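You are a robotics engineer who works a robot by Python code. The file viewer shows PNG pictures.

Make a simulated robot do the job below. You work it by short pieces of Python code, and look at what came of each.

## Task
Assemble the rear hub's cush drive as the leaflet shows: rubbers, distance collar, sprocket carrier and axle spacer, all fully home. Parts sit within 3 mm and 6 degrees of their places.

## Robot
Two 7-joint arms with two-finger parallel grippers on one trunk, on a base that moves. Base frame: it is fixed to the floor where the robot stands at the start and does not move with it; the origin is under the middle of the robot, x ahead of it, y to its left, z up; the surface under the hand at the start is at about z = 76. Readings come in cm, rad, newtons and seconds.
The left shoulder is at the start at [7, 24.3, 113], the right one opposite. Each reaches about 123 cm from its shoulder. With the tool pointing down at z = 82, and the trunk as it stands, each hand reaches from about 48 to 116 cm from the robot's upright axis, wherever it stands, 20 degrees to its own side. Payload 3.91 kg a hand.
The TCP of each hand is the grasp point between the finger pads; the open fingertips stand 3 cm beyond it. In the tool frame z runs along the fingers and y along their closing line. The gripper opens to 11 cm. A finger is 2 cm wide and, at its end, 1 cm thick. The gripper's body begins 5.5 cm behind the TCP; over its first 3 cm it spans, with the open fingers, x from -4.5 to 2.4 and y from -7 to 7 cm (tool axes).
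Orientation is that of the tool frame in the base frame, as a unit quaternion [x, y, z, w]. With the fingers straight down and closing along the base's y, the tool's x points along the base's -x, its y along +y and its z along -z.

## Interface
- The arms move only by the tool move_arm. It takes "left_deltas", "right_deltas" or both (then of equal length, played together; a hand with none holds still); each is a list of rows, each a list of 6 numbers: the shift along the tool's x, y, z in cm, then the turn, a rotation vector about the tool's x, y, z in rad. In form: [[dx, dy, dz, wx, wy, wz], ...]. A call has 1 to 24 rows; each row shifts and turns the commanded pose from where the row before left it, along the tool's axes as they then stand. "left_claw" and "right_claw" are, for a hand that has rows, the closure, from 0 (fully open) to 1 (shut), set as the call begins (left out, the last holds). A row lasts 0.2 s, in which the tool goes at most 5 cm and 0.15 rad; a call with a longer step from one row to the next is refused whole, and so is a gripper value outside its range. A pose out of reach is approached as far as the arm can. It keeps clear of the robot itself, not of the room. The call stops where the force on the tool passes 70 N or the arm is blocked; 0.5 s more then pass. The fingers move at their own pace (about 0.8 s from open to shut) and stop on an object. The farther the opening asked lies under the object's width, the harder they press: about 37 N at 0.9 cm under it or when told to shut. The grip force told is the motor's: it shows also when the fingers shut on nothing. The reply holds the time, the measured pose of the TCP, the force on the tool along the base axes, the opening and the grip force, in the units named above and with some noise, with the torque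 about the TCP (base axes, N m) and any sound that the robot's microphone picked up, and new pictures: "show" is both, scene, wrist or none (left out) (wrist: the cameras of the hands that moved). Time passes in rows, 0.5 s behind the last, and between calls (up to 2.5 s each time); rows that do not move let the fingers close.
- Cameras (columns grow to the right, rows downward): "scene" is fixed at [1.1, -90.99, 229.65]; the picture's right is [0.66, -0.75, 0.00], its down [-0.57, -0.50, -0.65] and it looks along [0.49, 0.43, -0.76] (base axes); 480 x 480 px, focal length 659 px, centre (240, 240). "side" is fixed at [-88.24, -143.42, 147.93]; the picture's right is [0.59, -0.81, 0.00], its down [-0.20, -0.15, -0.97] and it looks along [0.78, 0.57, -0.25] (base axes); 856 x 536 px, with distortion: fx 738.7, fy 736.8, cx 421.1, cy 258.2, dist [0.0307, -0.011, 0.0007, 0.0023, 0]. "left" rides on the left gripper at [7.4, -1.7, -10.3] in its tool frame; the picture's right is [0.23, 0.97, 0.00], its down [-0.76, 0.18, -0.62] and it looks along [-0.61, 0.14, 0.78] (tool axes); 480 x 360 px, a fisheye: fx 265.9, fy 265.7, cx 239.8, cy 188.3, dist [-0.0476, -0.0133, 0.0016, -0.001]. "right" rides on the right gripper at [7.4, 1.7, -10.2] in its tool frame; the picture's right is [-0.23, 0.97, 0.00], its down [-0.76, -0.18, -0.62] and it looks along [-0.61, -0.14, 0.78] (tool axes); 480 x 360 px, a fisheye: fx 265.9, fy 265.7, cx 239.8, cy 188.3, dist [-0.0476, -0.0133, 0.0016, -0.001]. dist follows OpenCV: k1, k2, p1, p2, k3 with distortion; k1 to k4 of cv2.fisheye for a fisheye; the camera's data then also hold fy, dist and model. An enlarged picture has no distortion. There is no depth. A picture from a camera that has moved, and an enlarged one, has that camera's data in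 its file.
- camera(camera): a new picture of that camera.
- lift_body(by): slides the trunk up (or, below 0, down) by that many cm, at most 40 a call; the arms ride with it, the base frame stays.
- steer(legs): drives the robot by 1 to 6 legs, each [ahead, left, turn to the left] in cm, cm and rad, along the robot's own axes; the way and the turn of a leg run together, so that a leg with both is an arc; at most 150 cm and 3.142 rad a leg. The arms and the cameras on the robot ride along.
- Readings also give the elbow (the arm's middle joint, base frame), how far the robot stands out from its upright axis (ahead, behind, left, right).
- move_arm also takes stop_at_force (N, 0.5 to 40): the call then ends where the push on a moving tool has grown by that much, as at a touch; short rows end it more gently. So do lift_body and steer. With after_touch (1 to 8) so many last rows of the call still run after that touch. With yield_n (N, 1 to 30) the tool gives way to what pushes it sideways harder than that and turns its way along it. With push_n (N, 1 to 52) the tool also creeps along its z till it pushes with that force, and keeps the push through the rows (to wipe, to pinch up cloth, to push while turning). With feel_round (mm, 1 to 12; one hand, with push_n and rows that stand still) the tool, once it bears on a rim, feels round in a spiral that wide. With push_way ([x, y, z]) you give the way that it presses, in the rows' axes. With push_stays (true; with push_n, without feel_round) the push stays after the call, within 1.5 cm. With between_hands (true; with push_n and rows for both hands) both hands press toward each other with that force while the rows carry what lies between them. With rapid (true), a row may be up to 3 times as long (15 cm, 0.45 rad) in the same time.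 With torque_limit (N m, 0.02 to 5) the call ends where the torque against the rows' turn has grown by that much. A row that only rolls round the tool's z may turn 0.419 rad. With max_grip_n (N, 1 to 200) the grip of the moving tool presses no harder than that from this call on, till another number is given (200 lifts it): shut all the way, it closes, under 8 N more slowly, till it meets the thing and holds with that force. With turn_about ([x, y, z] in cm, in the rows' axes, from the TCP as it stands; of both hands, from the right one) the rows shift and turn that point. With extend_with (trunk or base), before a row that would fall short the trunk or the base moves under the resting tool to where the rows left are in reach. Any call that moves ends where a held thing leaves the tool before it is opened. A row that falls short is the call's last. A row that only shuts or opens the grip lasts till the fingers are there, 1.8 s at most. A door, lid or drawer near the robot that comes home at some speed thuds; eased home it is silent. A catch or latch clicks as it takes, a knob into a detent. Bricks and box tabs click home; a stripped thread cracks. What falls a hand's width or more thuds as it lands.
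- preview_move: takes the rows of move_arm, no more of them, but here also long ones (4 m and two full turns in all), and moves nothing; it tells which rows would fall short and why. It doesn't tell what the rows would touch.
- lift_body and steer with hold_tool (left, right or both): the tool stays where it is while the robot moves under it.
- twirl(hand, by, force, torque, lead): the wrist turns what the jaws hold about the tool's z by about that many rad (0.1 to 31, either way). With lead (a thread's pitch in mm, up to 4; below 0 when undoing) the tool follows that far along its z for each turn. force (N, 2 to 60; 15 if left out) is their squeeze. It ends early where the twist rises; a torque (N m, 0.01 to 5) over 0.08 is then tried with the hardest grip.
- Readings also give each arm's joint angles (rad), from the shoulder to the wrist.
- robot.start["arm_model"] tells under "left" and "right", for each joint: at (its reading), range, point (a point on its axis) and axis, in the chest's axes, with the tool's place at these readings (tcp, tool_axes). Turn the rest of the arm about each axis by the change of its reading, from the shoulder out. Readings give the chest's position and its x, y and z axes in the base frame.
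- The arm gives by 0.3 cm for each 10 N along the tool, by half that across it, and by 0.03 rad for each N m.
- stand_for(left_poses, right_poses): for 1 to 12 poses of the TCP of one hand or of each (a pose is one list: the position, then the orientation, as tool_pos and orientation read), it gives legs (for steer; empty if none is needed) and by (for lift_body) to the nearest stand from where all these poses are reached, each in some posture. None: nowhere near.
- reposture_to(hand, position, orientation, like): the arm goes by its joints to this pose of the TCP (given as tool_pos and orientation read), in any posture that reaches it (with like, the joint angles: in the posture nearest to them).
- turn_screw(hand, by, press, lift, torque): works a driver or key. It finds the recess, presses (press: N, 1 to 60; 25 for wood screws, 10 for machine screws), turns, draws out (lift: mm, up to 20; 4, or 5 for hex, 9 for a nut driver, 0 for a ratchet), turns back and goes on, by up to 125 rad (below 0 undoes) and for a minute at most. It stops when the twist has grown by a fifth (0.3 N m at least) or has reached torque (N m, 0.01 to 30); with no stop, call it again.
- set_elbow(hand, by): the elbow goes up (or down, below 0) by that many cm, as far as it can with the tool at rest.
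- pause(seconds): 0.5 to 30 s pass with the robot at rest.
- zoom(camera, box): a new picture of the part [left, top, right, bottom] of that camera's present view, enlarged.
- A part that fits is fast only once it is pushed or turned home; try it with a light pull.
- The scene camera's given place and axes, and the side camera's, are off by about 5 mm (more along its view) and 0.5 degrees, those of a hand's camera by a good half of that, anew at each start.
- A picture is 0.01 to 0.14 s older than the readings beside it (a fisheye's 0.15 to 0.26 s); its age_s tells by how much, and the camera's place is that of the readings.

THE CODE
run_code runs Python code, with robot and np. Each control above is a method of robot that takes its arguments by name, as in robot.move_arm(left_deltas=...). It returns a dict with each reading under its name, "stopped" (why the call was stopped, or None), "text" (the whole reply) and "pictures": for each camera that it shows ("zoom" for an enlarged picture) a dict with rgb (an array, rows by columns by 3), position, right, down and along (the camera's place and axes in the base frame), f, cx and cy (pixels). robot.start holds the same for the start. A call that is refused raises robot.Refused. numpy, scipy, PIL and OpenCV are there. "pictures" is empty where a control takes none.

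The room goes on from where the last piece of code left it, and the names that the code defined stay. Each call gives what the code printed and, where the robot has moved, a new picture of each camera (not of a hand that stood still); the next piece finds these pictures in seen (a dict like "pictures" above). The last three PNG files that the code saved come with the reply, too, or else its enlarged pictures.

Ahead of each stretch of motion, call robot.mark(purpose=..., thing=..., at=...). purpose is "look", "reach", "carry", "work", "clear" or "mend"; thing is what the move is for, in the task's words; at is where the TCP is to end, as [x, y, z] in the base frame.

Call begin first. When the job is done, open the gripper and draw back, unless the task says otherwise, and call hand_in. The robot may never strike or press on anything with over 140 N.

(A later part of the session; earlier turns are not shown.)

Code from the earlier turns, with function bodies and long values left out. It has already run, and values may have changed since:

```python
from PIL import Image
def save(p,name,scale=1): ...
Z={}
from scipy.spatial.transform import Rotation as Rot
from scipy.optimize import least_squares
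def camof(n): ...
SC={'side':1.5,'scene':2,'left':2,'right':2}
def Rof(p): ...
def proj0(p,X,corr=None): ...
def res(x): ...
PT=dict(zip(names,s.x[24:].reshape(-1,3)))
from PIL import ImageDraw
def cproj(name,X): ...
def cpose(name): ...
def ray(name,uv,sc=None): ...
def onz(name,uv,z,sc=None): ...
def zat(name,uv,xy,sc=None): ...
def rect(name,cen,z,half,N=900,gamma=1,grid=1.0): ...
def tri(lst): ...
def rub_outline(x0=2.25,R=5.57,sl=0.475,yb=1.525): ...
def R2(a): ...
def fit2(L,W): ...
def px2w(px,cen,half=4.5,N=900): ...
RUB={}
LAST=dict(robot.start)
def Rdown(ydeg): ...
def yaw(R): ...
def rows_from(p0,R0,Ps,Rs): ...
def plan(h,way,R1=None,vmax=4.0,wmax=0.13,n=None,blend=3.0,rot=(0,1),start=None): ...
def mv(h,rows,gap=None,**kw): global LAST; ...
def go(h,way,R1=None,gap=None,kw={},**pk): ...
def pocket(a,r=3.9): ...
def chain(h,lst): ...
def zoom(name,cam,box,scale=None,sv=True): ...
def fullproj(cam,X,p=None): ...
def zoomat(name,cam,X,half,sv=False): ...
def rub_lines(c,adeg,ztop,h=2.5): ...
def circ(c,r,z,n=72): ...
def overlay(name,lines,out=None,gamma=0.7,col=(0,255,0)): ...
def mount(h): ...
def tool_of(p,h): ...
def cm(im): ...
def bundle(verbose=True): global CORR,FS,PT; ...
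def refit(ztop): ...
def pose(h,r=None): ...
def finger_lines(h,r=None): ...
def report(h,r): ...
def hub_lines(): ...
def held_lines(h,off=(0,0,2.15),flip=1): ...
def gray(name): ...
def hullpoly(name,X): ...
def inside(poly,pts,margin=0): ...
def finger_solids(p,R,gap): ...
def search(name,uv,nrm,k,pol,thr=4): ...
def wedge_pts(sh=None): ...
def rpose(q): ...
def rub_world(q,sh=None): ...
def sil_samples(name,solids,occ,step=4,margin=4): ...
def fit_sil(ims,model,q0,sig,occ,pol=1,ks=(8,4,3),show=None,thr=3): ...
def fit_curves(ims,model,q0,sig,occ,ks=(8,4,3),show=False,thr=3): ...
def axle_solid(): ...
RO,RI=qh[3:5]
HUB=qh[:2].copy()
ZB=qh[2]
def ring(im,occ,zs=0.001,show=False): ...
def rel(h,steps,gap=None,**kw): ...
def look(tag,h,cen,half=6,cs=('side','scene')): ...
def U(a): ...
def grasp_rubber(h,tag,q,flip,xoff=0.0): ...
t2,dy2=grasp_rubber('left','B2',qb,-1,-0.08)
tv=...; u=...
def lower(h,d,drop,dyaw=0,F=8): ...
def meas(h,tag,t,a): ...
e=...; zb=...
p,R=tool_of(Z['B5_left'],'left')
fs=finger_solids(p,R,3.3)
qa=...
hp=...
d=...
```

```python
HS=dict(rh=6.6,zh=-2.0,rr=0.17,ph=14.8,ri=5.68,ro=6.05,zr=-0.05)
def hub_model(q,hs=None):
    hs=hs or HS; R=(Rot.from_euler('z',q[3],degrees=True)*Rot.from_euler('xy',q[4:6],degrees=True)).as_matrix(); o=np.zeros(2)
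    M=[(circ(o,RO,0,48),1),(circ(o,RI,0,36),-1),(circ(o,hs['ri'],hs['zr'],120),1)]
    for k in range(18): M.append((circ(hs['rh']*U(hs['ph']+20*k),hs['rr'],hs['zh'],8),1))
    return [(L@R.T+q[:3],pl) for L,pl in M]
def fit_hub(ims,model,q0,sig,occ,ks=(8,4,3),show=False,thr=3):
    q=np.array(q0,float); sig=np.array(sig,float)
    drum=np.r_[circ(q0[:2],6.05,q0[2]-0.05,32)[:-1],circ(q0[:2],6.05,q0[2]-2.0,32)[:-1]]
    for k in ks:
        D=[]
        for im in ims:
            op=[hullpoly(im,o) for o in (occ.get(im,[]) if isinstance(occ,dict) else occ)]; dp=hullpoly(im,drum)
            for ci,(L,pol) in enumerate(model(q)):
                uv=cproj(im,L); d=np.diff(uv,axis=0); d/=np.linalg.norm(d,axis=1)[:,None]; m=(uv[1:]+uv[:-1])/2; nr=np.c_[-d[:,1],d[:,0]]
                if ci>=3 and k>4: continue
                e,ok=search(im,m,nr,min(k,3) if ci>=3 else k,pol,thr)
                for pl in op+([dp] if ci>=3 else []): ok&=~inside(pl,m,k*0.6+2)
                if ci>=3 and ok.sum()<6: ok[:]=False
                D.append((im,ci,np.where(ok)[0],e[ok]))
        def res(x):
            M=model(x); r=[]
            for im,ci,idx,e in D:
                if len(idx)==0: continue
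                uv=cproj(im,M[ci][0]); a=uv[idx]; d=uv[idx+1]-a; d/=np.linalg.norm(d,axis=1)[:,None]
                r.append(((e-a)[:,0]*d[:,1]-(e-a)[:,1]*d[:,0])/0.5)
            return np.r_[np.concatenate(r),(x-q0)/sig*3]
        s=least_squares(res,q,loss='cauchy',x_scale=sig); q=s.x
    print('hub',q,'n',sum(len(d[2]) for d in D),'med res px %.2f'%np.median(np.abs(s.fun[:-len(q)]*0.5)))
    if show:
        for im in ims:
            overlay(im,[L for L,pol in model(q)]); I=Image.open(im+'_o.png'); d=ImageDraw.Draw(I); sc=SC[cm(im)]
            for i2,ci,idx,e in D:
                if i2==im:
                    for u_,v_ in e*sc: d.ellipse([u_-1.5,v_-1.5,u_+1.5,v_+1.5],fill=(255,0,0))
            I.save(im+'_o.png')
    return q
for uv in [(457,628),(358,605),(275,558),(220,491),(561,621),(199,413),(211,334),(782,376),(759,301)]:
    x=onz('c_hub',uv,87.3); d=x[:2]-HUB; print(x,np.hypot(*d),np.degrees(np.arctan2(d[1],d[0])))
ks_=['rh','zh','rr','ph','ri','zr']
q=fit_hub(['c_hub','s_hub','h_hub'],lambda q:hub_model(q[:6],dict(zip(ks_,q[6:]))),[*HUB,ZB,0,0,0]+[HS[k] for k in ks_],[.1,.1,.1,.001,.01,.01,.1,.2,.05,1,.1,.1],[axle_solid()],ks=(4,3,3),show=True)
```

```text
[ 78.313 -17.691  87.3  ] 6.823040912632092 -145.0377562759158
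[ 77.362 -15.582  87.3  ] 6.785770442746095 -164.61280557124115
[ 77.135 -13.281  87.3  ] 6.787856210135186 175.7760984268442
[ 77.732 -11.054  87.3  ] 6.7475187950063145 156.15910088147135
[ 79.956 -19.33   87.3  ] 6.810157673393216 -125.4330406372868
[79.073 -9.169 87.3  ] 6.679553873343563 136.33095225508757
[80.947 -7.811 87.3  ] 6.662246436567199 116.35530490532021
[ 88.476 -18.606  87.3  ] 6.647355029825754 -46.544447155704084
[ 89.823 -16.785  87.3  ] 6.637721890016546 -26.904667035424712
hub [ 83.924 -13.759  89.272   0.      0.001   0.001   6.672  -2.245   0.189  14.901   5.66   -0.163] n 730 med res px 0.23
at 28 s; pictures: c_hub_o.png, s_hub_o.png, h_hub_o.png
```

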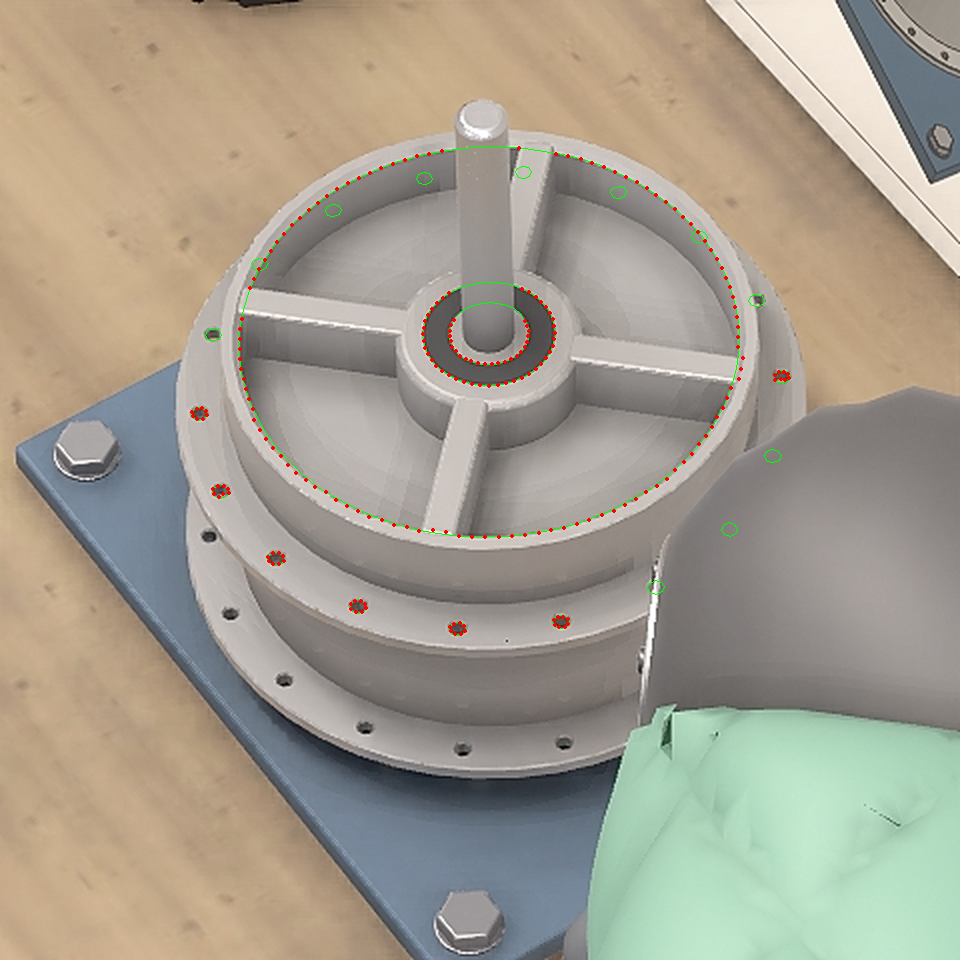

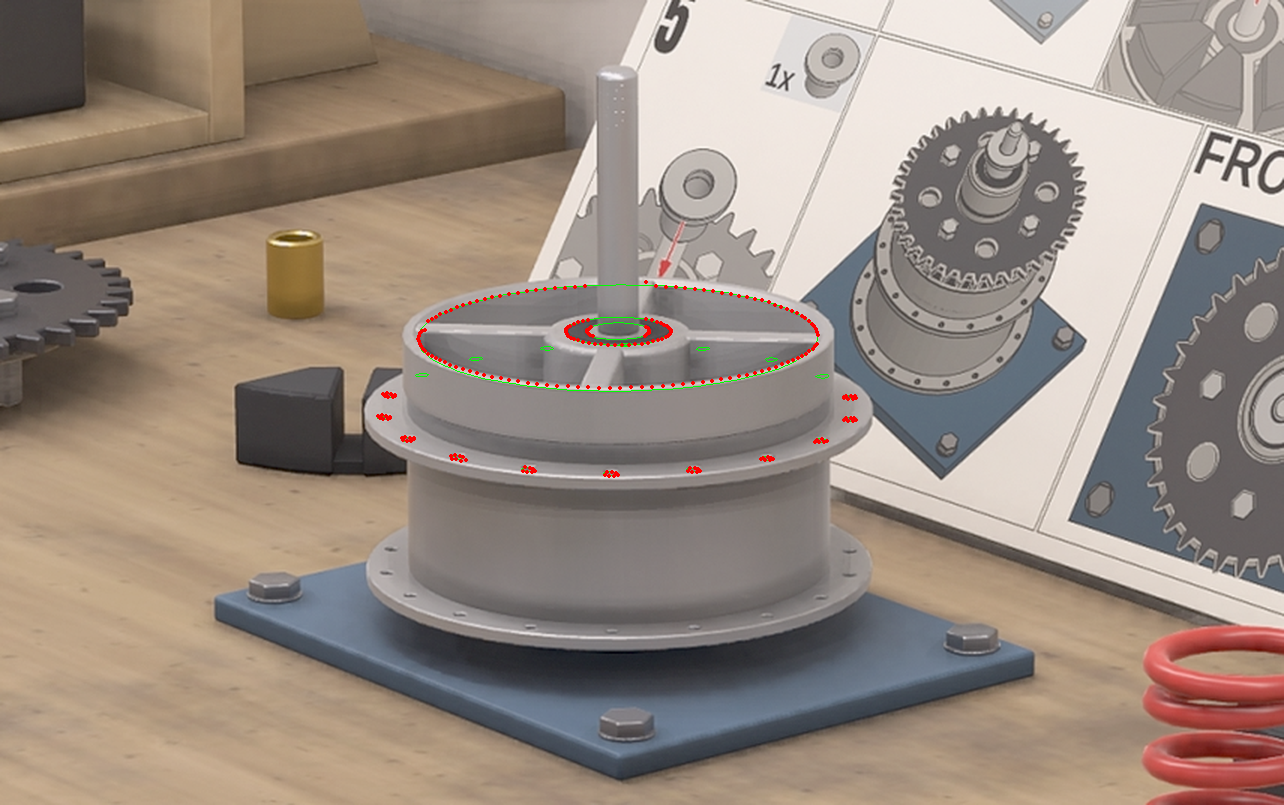

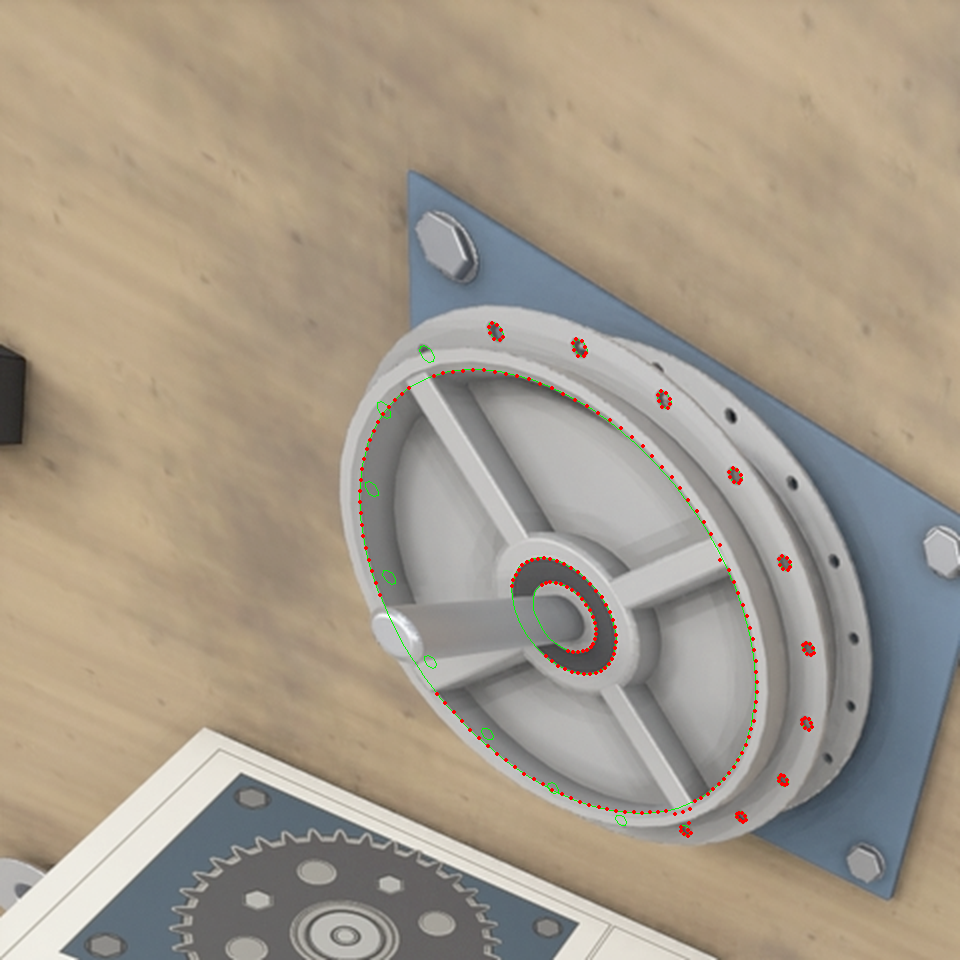

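```python
HS.update(dict(zip(ks_,q[6:]))); HUBQ=q[:6].copy()
SEATED=[[*pocket(-15.2),87.82,-15.2,0,0]]
def hubfit(im,h,t,a,show=False,gap=3.3,extra=[]):
    p,R=tool_of(Z[im],h); occ=finger_solids(p,R,gap)+[axle_solid()]+extra
    if t is not None: occ+=rub_world([*(p+R@t),a,0,0])
    for s_ in SEATED: occ+=rub_world(s_)
    return fit_hub([im],hub_model,HUBQ,[.4,.4,.3,.3,.3,.3],occ,ks=(9,4,3,3),show=show)
def offs(im,h,t,a,show=False):
    hq=hubfit(im,h,t,a,show); p,R=tool_of(Z[im],h); Rh=rpose(hq)[1]; rb=Rh.T@(p+R@t-hq[:3])
    e=np.array([rb[:2]@U(a)-3.9,rb[:2]@U(a+90)]); print(im,'rad,tan',e,'height over ring',rb[2],'tool yaw rel',yaw(Rh.T@R),'tilt',np.degrees((Rh.T@R)[:2,2])); return e,rb[2]
t1=np.array([-0.148,0.083,4.695]); sv=SEATED; SEATED=[]
for im in['A3_left','A4_left','A5_left']: offs(im,'left',t1,-15.2)
SEATED=sv
for im in['B3_left','B4_left','B5_left']: offs(im,'left',t2,164.8,show=True)
```

```text
hub [ 83.955 -13.837  89.63   -0.467  -0.009   1.644] n 152 med res px 0.36
A3_left rad,tan [ 0.466 -0.312] height over ring 1.1167430641808112 tool yaw rel -14.876207856208863 tilt [2.031 0.057]
hub [ 83.917 -13.726  89.852   0.      0.003  -2.628] n 111 med res px 0.26
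A4_left rad,tan [ 0.096 -0.174] height over ring -0.7548673008682493 tool yaw rel -15.255613799895094 tilt [-2.658 -0.207]
hub [ 83.813 -13.85   89.428   0.014   0.06   -0.036] n 121 med res px 0.20
A5_left rad,tan [-0.022  0.003] height over ring -1.5915614097029556 tool yaw rel -15.198851992309821 tilt [-0.328  0.003]
hub [ 83.982 -13.825  89.066   0.385  -0.004   0.003] n 121 med res px 0.25
B3_left rad,tan [ 0.477 -0.264] height over ring 0.616833044816621 tool yaw rel -15.409837071915586 tilt [0.03  0.135]
hub [ 83.709 -13.745  89.436  -0.036  -2.522  -0.982] n 131 med res px 0.54
B4_left rad,tan [-0.245  0.268] height over ring -0.2036595849042118 tool yaw rel -15.046987886402485 tilt [-0.725  2.223]
hub [ 83.74  -13.88   89.26    0.262  -0.005  -0.017] n 113 med res px 0.24
B5_left rad,tan [ 0.119 -0.048] height over ring 0.10939038113136795 tool yaw rel -15.342107187694033 tilt [-0.188  0.185]
at 28 s; pictures: B3_left_o.png, B4_left_o.png, B5_left_o.png
```

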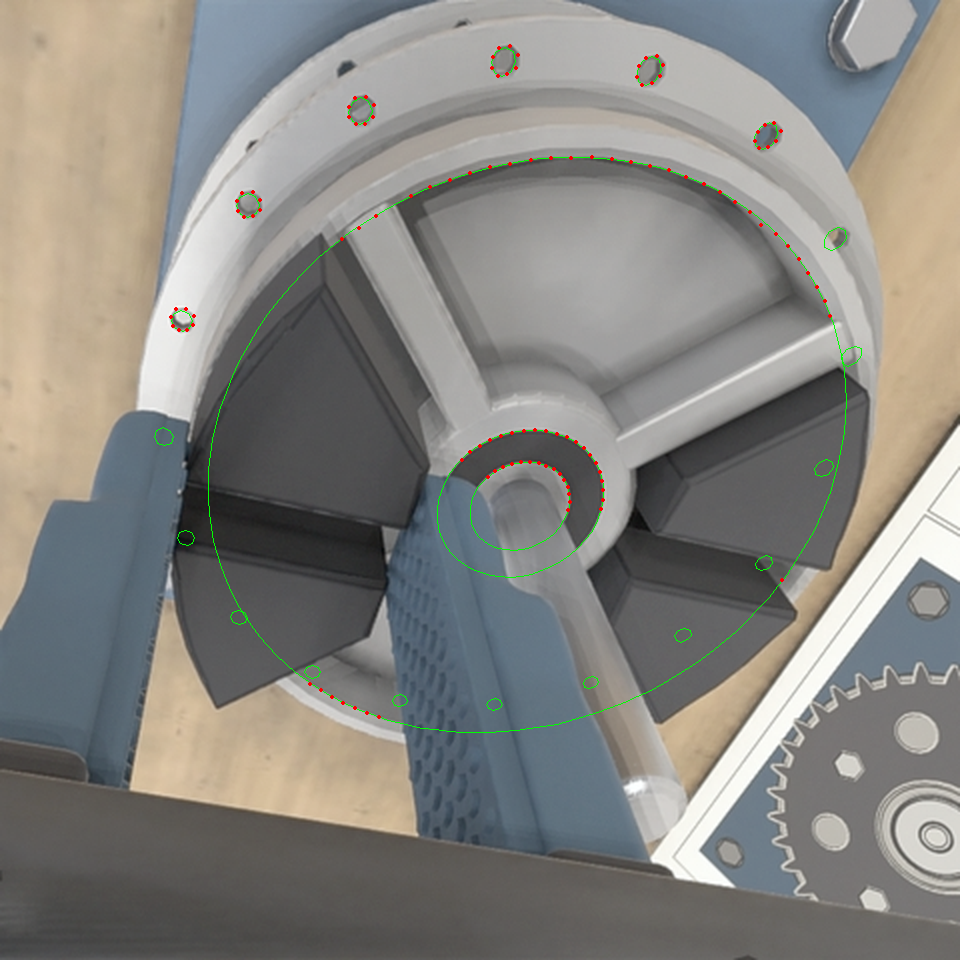

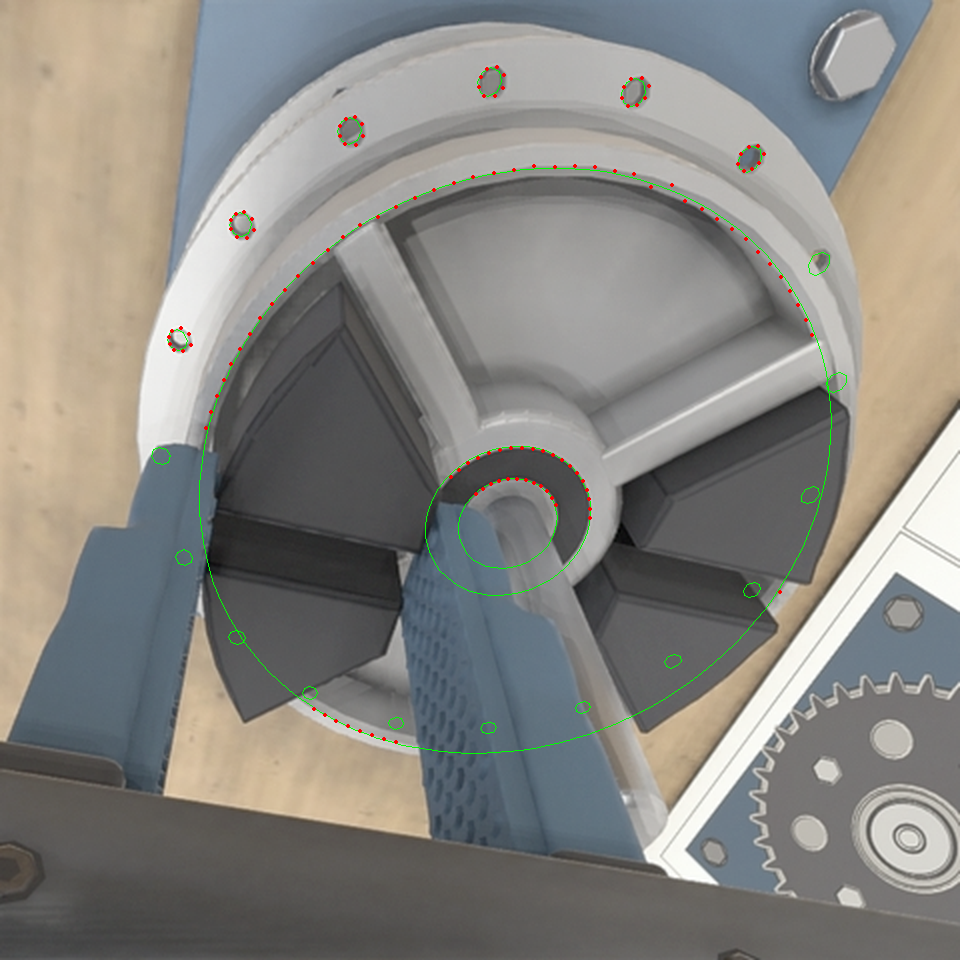

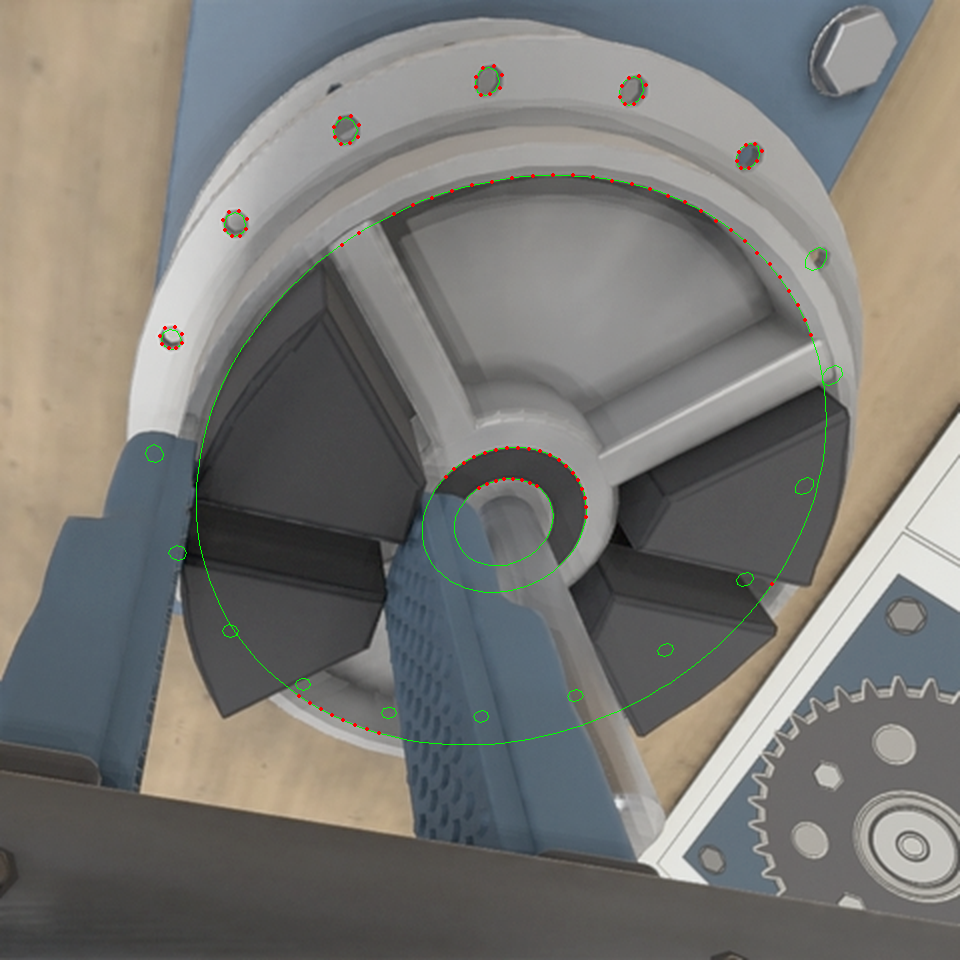

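```python
def settle(h,s=0.5):
    global LAST
    r=robot.pause(seconds=s); LAST={**LAST,**r}; report(h,r); return r
def hubfit(im,h,t,a,show=False,gap=3.3,extra=[]):
    p,R=tool_of(Z[im],h); occ=finger_solids(p,R,gap)+[axle_solid()]+extra
    if t is not None: occ+=rub_world([*(p+R@t),a,0,0])
    for s_ in SEATED: occ+=rub_world(s_)
    q0=HUBQ.copy(); q0[:3]=ring(im,occ)
    return fit_hub([im],lambda q:hub_model([*q,0,0]),q0[:4],[.4,.4,.3,.3],occ,ks=(4,3,3),show=show)
def offs(im,h,t,a,show=False):
    hq=hubfit(im,h,t,a,show); p,R=tool_of(Z[im],h); Rh=rpose([*hq,0,0])[1]; rb=Rh.T@(p+R@t-hq[:3])
    e=np.array([rb[:2]@U(a)-3.9,rb[:2]@U(a+90)]); print(im,'rad,tan',e,'height over ring',rb[2],'tool yaw rel',yaw(Rh.T@R),'tilt',np.degrees((Rh.T@R)[:2,2])); return e,rb[2]
settle('left')
look('B6','left',[*(HUB+u*2),91],6.5)
offs('B6_left','left',t2,164.8,show=True)
p,R=tool_of(Z['B6_left'],'left'); fs=finger_solids(p,R,3.3)
qa=fit_sil(['B6_side','B6_scene'],lambda q:rub_world([*q,0,0]),[*(p+R@t2+[0.1,0.05,0]),164.8],[.3,.3,.3,1],fs+[axle_solid()],ks=(6,3,2),show=True)
print('fixed cams rad,tan',(qa[:2]-HUB)@u-3.9,(qa[:2]-HUB)@tv)
qa=fit_sil(['B5_side','B5_scene'],lambda q:rub_world([*q,0,0]),[*(p+R@t2+[0.1,0.05,0]),164.8],[.3,.3,.3,1],fs+[axle_solid()],ks=(6,3,2))
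print('before: fixed cams rad,tan',(qa[:2]-HUB)@u-3.9,(qa[:2]-HUB)@tv)
```

```text
t 28.8 left pos [ 79.935 -12.633  94.178] (read [79.97, -12.59, 94.25] ) yaw -15.08 ztilt [-0.177  0.173] F [0.2, 0.7, -1.1] T [0.01, 0.0, 0.01] gap 3.31 grip 21.4 stopped None
cfit [ 83.806 -13.839  89.303] n [29, 25] med res px 0.07
hub [ 83.829 -13.873  89.236   0.271] n 118 med res px 0.25
B6_left rad,tan [ 0.204 -0.017] height over ring 0.12222967974037147 tool yaw rel -15.34675412785423 tilt [-0.176  0.174]
fit [ 79.888 -12.773  89.464 164.62 ] n [86, 83] med res px 0.31
fixed cams rad,tan 0.2401911812762365 0.08077082049873555
fit [ 79.894 -12.775  89.469 164.652] n [86, 83] med res px 0.38
before: fixed cams rad,tan 0.23375584865958343 0.0810942037562104
at 29 s; pictures: scene, side, B6_left_o.png, B6_side_o.png, B6_scene_o.png
```

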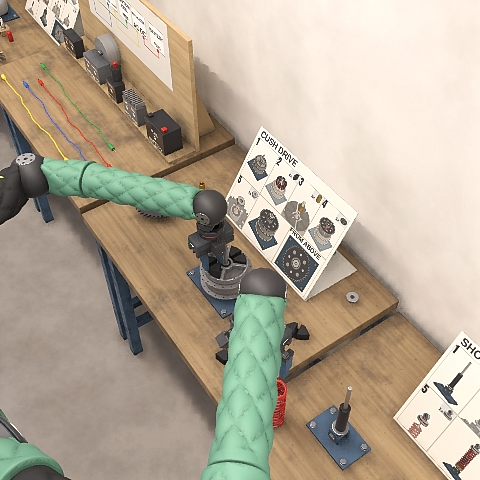

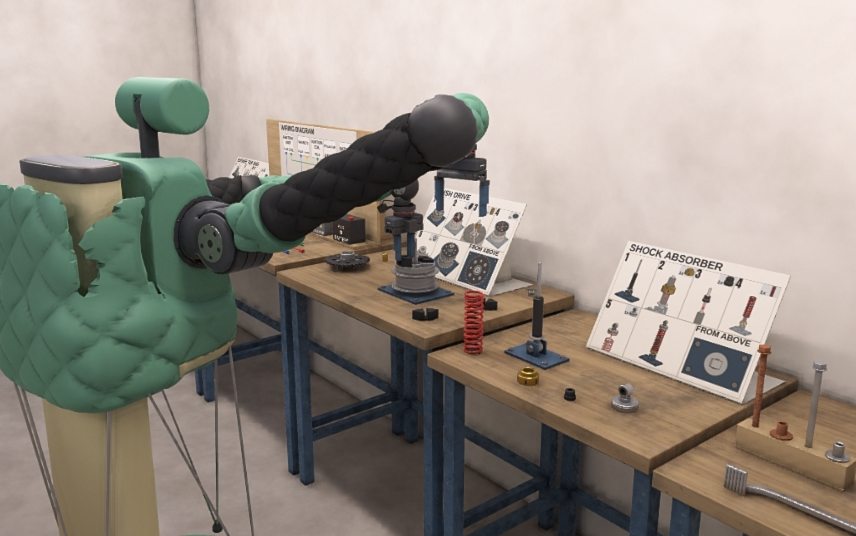

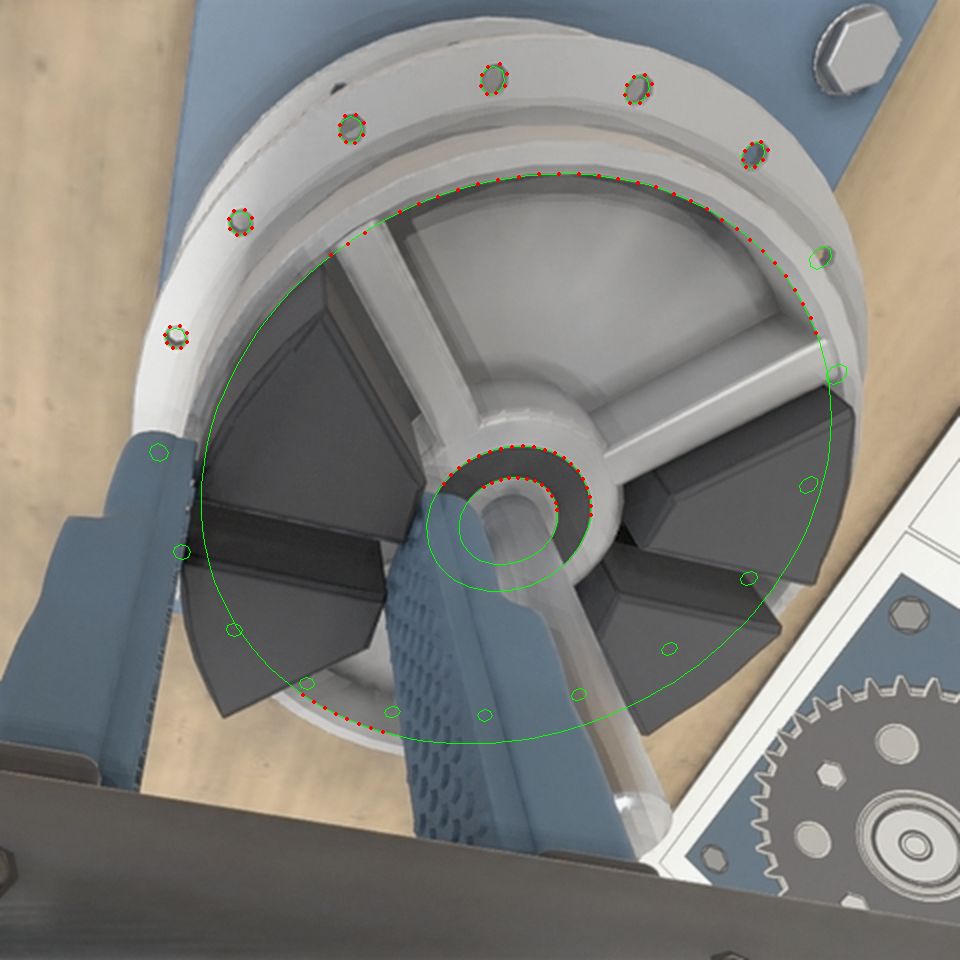

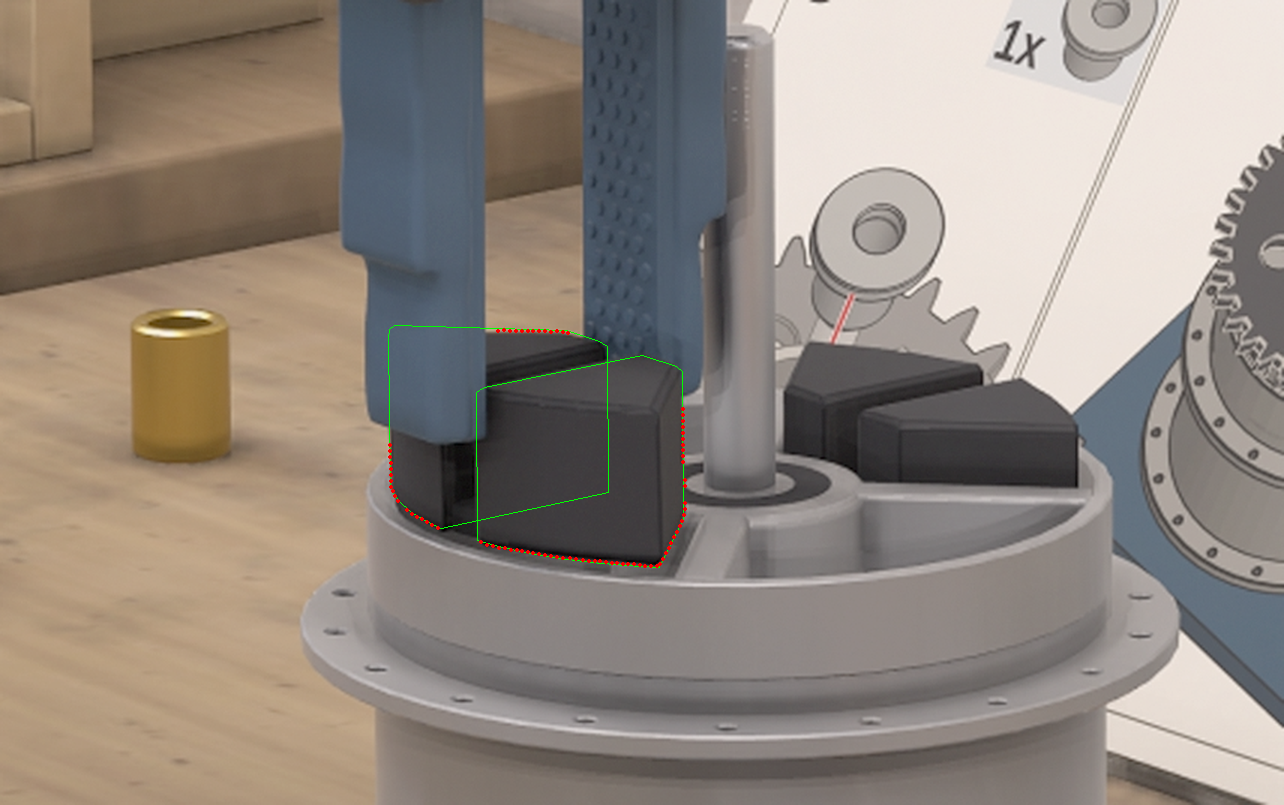

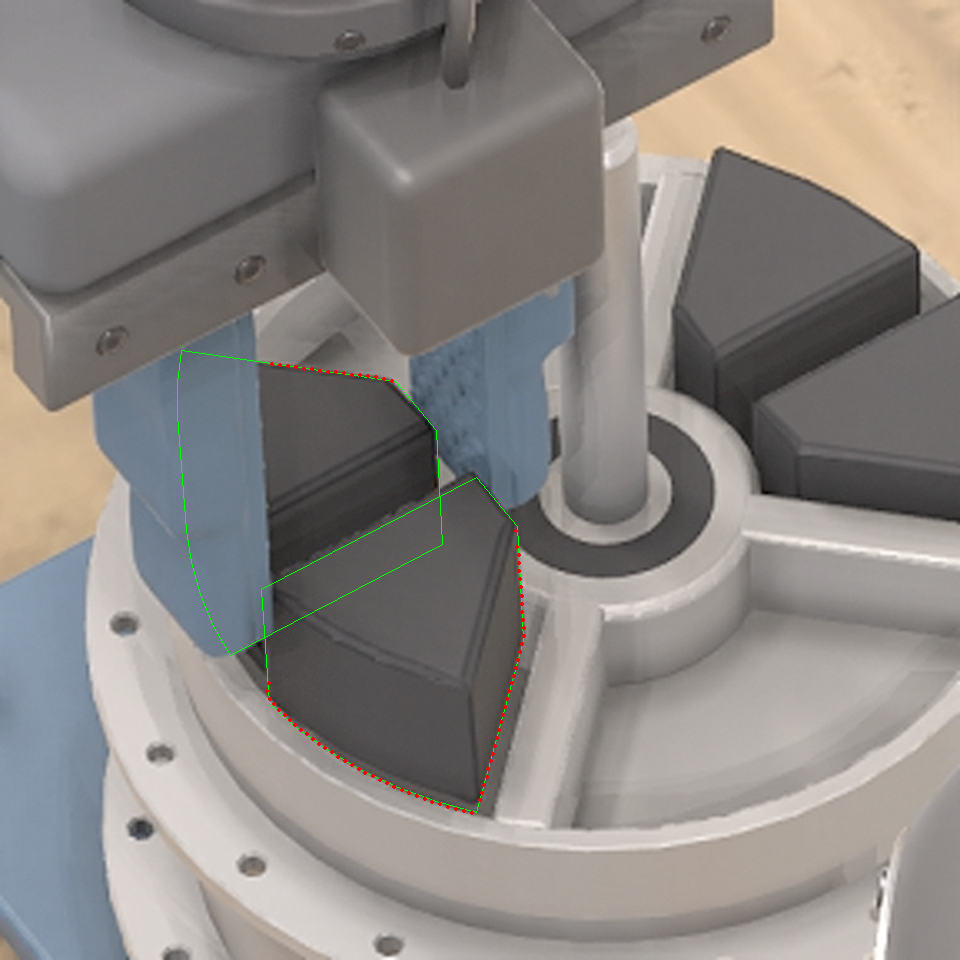

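```python
p,R=pose('left')
robot.mark(purpose='carry',thing='second rubber',at=[*(p[:2]-0.2*u),92.6])
r=lower('left',-0.14*u-0.03*tv,2.05,F=6)
settle('left')
look('B7','left',[*(HUB+u*2),91],6.5)
offs('B7_left','left',t2,164.8,show=True)
for c in['side','scene']: overlay('B7_'+c,[])
```

```text
t 31.5 left pos [ 80.257 -12.677  92.55 ] (read [80.15, -12.58, 92.73] ) yaw -14.99 ztilt [-0.007  0.154] F [1.0, -0.1, -0.6] T [0.0, -0.01, 0.02] gap 3.31 grip 21.4 stopped stopped in row 10 (left hand): the force on the tool changed by as much as was asked; the commanded pose now lies on the row's line, as far along as the tool got
  | left joints allow a turn about the tool's z of: [2.269, -3.665]
  | stopped in row 10 (left hand): the force on the tool changed by as much as was asked; the commanded pose now lies on the row's line, as far along as the tool got
t 32.0 left pos [ 80.255 -12.675  92.549] (read [80.14, -12.58, 92.73] ) yaw -14.99 ztilt [-0.012  0.162] F [-0.5, 0.2, 0.0] T [-0.01, 0.03, 0.02] gap 3.31 grip 21.6 stopped None
cfit [ 83.979 -13.91   89.303] n [22, 24] med res px 0.02
hub [ 83.994 -13.928  89.271   0.215] n 116 med res px 0.24
B7_left rad,tan [ 0.043 -0.069] height over ring -1.5418020915972903 tool yaw rel -15.207728846258327 tilt [-0.012  0.162]
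at 32 s; pictures: scene, left, side, B7_left_o.png, B7_side_o.png, B7_scene_o.png
```

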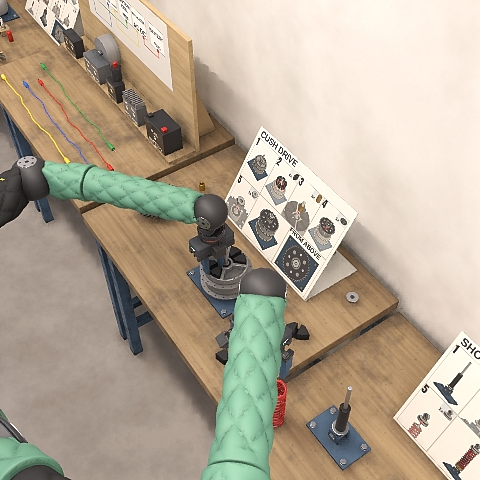

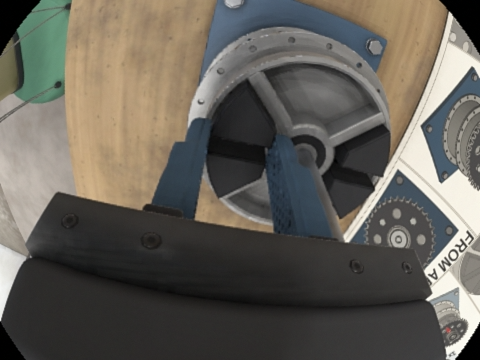

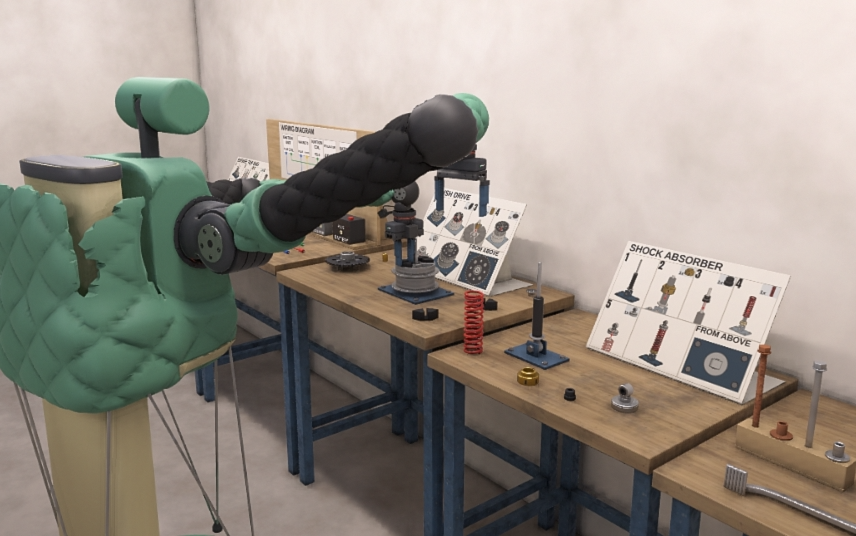

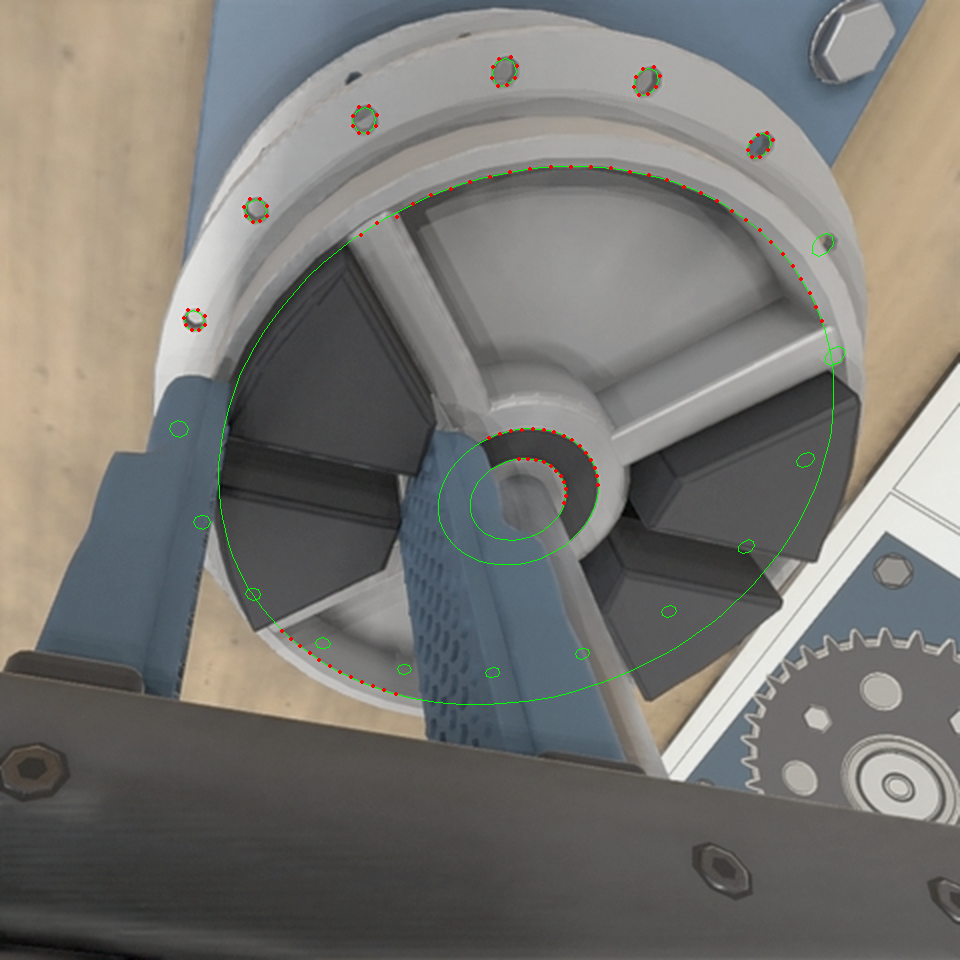

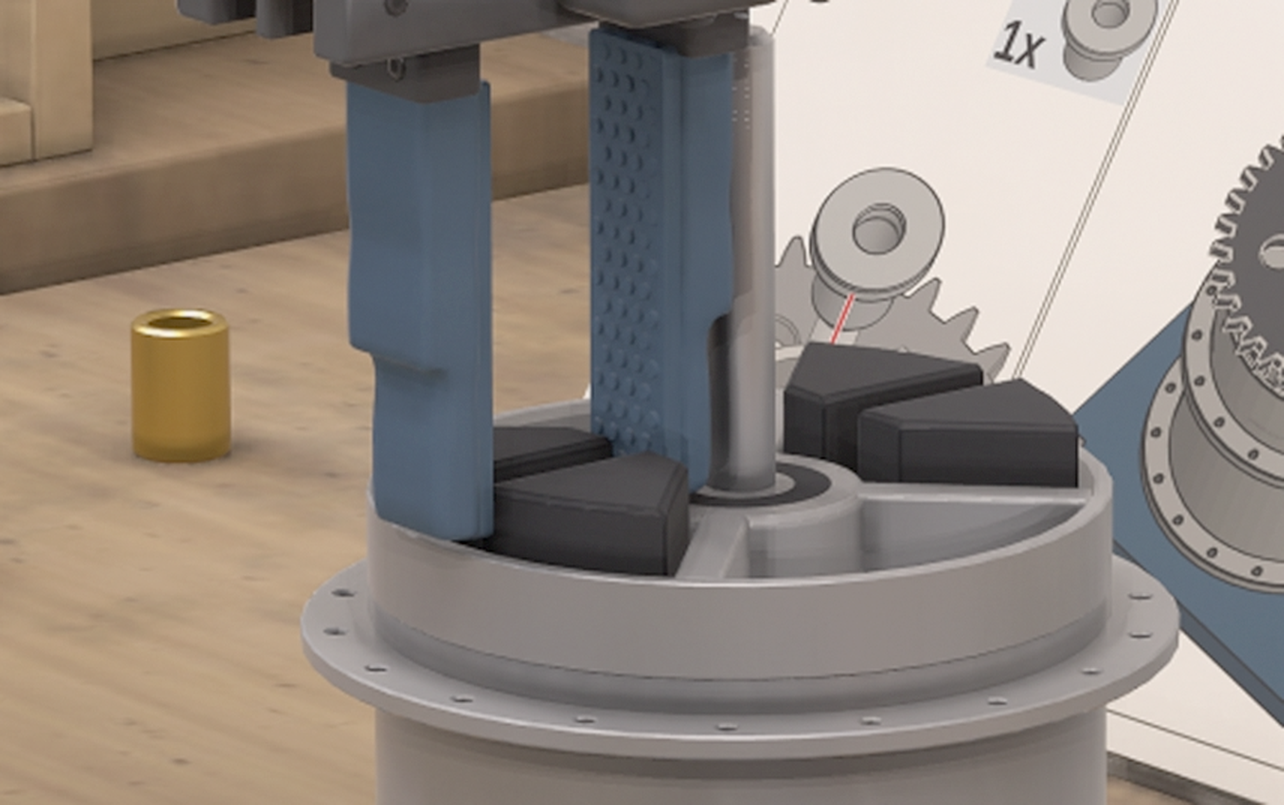

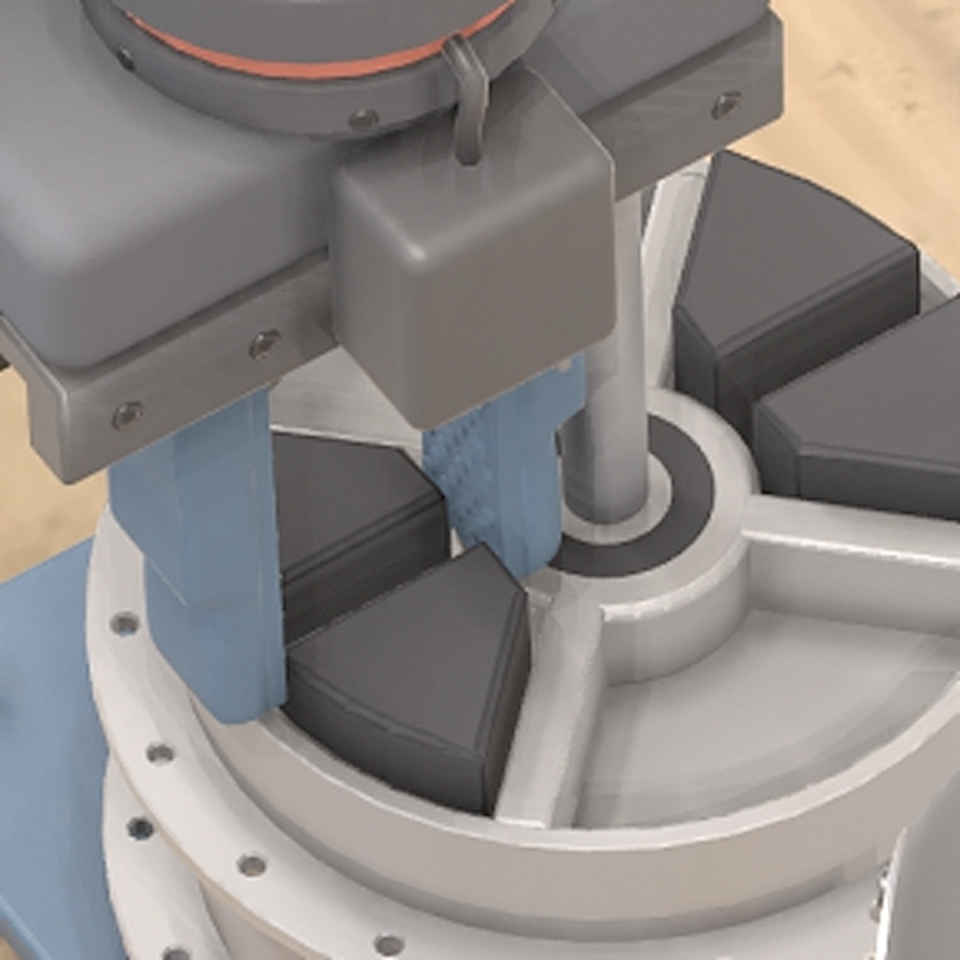

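```python
SEATED.append([*pocket(164.8),87.75,164.8,0,0])
print('board corner',tri([('s_left',(675,178)),('c_fing',(555,787))]),'upright foot',tri([('s_left',(1022,118)),('c_fing',(900,640))]),tri([('s_left',(980,122)),('c_fing',(858,650))]),'battery',tri([('s_left',(622,110)),('c_fing',(512,690))]),tri([('s_left',(826,76)),('c_fing',(708,604))]))
print('leaf bottom left',onz('c_leaf',(119,466),80.1,2),'top left',onz('c_leaf',(331,31),106.4,2))
COL=PT['col'][:2].copy()
chain('left',[([82,-8,97],-15.2),([*COL,95],-15.2),([*COL,84],-15.2),([*COL,100],-15.2),([*HUB,104],-15.2),([*HUB,93.5],-15.2)])
c3,a3=RUB['r3']; c4,a4=RUB['r4']
chain('right',[([*c3,96],a3),([*c3,84.6],a3),([*c3,97],a3),([*pocket(74.8),97],74.8),([*pocket(74.8),92.5],74.8),([*pocket(74.8),100],74.8),([*c4,96],a4+180),([*c4,84.6],a4+180),([*pocket(254.8),97],74.8),([*pocket(254.8),92.5],74.8),([102,-44,98],120),([102,-44,84],164.8)])
```

```text
board corner [107.212  31.652  81.865] upright foot [118.396  28.434  81.764] [117.258  29.048  81.792] battery [108.417  34.533  83.129] [114.883  32.724  83.088]
leaf bottom left [104.093   6.504  80.1  ] top left [118.436   2.473 106.4  ]
every row is in reach
right hand would fall short: row 4, 5, 6, 7, 9, 10, 11, 12 (row 4: the arm would meet the other arm; short by 15.0 cm and 0.297 rad; another posture of the arm reaches the last pose; with extend_with the robot looks for a place from which the rows are in reach)
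at 32 s; pictures: scene, side
```

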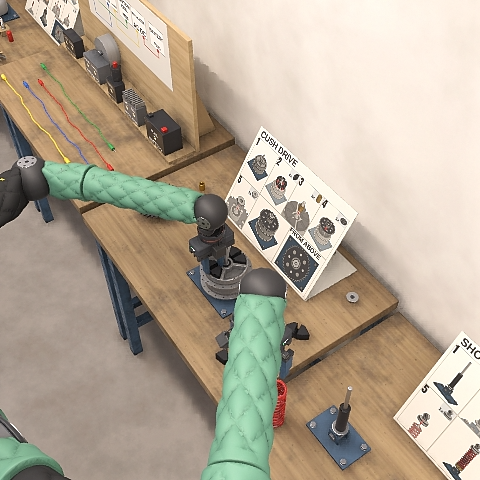

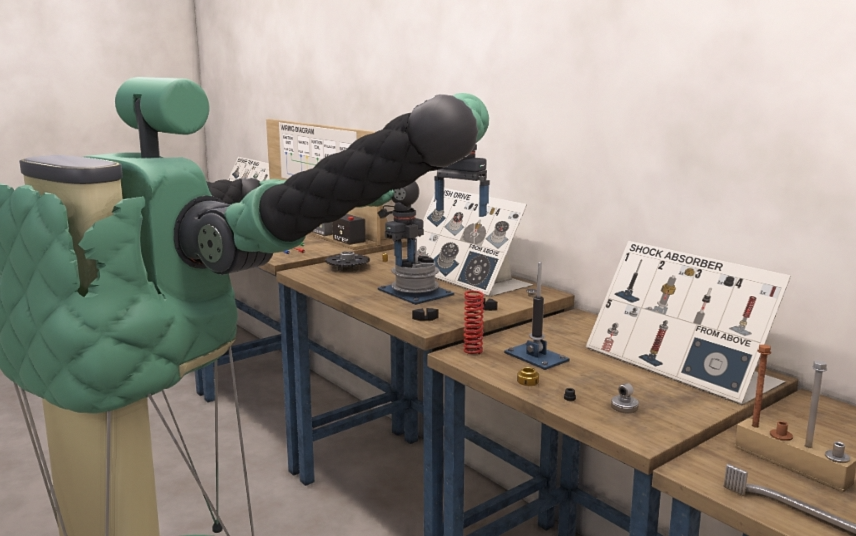

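```python
def release(h,a,thing):
    u=U(a); p,R=pose(h)
    robot.mark(purpose='clear',thing=thing,at=[*(p[:2]+0.2*u),p[2]+1.8])
    r=rel(h,[(*(0.07*u),0),(0,0,0),(0,0,0.1),(0,0,0.5),(0,0,0.6),(*(0.1*u),0.6)],gap=3.68)
    return r['stopped'] is None and np.abs(r[h+'_contact_force']).max()<5
if release('left',164.8,'second rubber'):
    p,R=pose('left')
    robot.mark(purpose='reach',thing='distance collar',at=[*COL,84.3])
    r=go('left',[[*(p[:2]+u*1.0+U(74.8)*3.0),97.0],[87,3,97],[*COL,95],[*COL,88.5]],Rdown(-15.2),blend=[2,6,4])
chain('right',[([*c3,96],a3),([*c3,84.6],a3),([*c3,97],a3),([*pocket(74.8),97],74.8),([*pocket(74.8),92.5],74.8),([*pocket(74.8),100],74.8),([*c4,96],a4+180),([*c4,84.6],a4+180),([*pocket(254.8),97],74.8),([*pocket(254.8),92.5],74.8),([102,-44,98],120),([102,-44,84],164.8)])
zoomat('C0_hub','scene',[*HUB,90],7,sv=True)
```

```text
t 33.6 left pos [ 79.953 -12.555  94.408] (read [79.99, -12.58, 94.48] ) yaw -15.16 ztilt [ 0.21  -0.064] F [-0.2, -0.6, -0.2] T [0.0, -0.03, -0.03] gap 3.68 grip 0.0 stopped None
  | left joints allow a turn about the tool's z of: [2.269, -3.665]
rows 15
t 37.2 left pos [107.377  17.038  88.442] (read [107.35, 17.17, 88.64] ) yaw -15.22 ztilt [-0.006  0.287] F [0.3, -0.3, -0.8] T [0.01, -0.01, 0.0] gap 3.68 grip 0.0 stopped None
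  | left joints allow a turn about the tool's z of: [1.571, -4.363]
right hand would fall short: row 4, 5, 6, 7, 11, 12 (row 4: joint 1, 2 at its end (1 is at the shoulder); short by 5.8 cm and 0.105 rad; another posture of the arm reaches the last pose; with extend_with the robot looks for a place from which the rows are in reach)
at 37 s; pictures: scene, left, side, C0_hub.png
```

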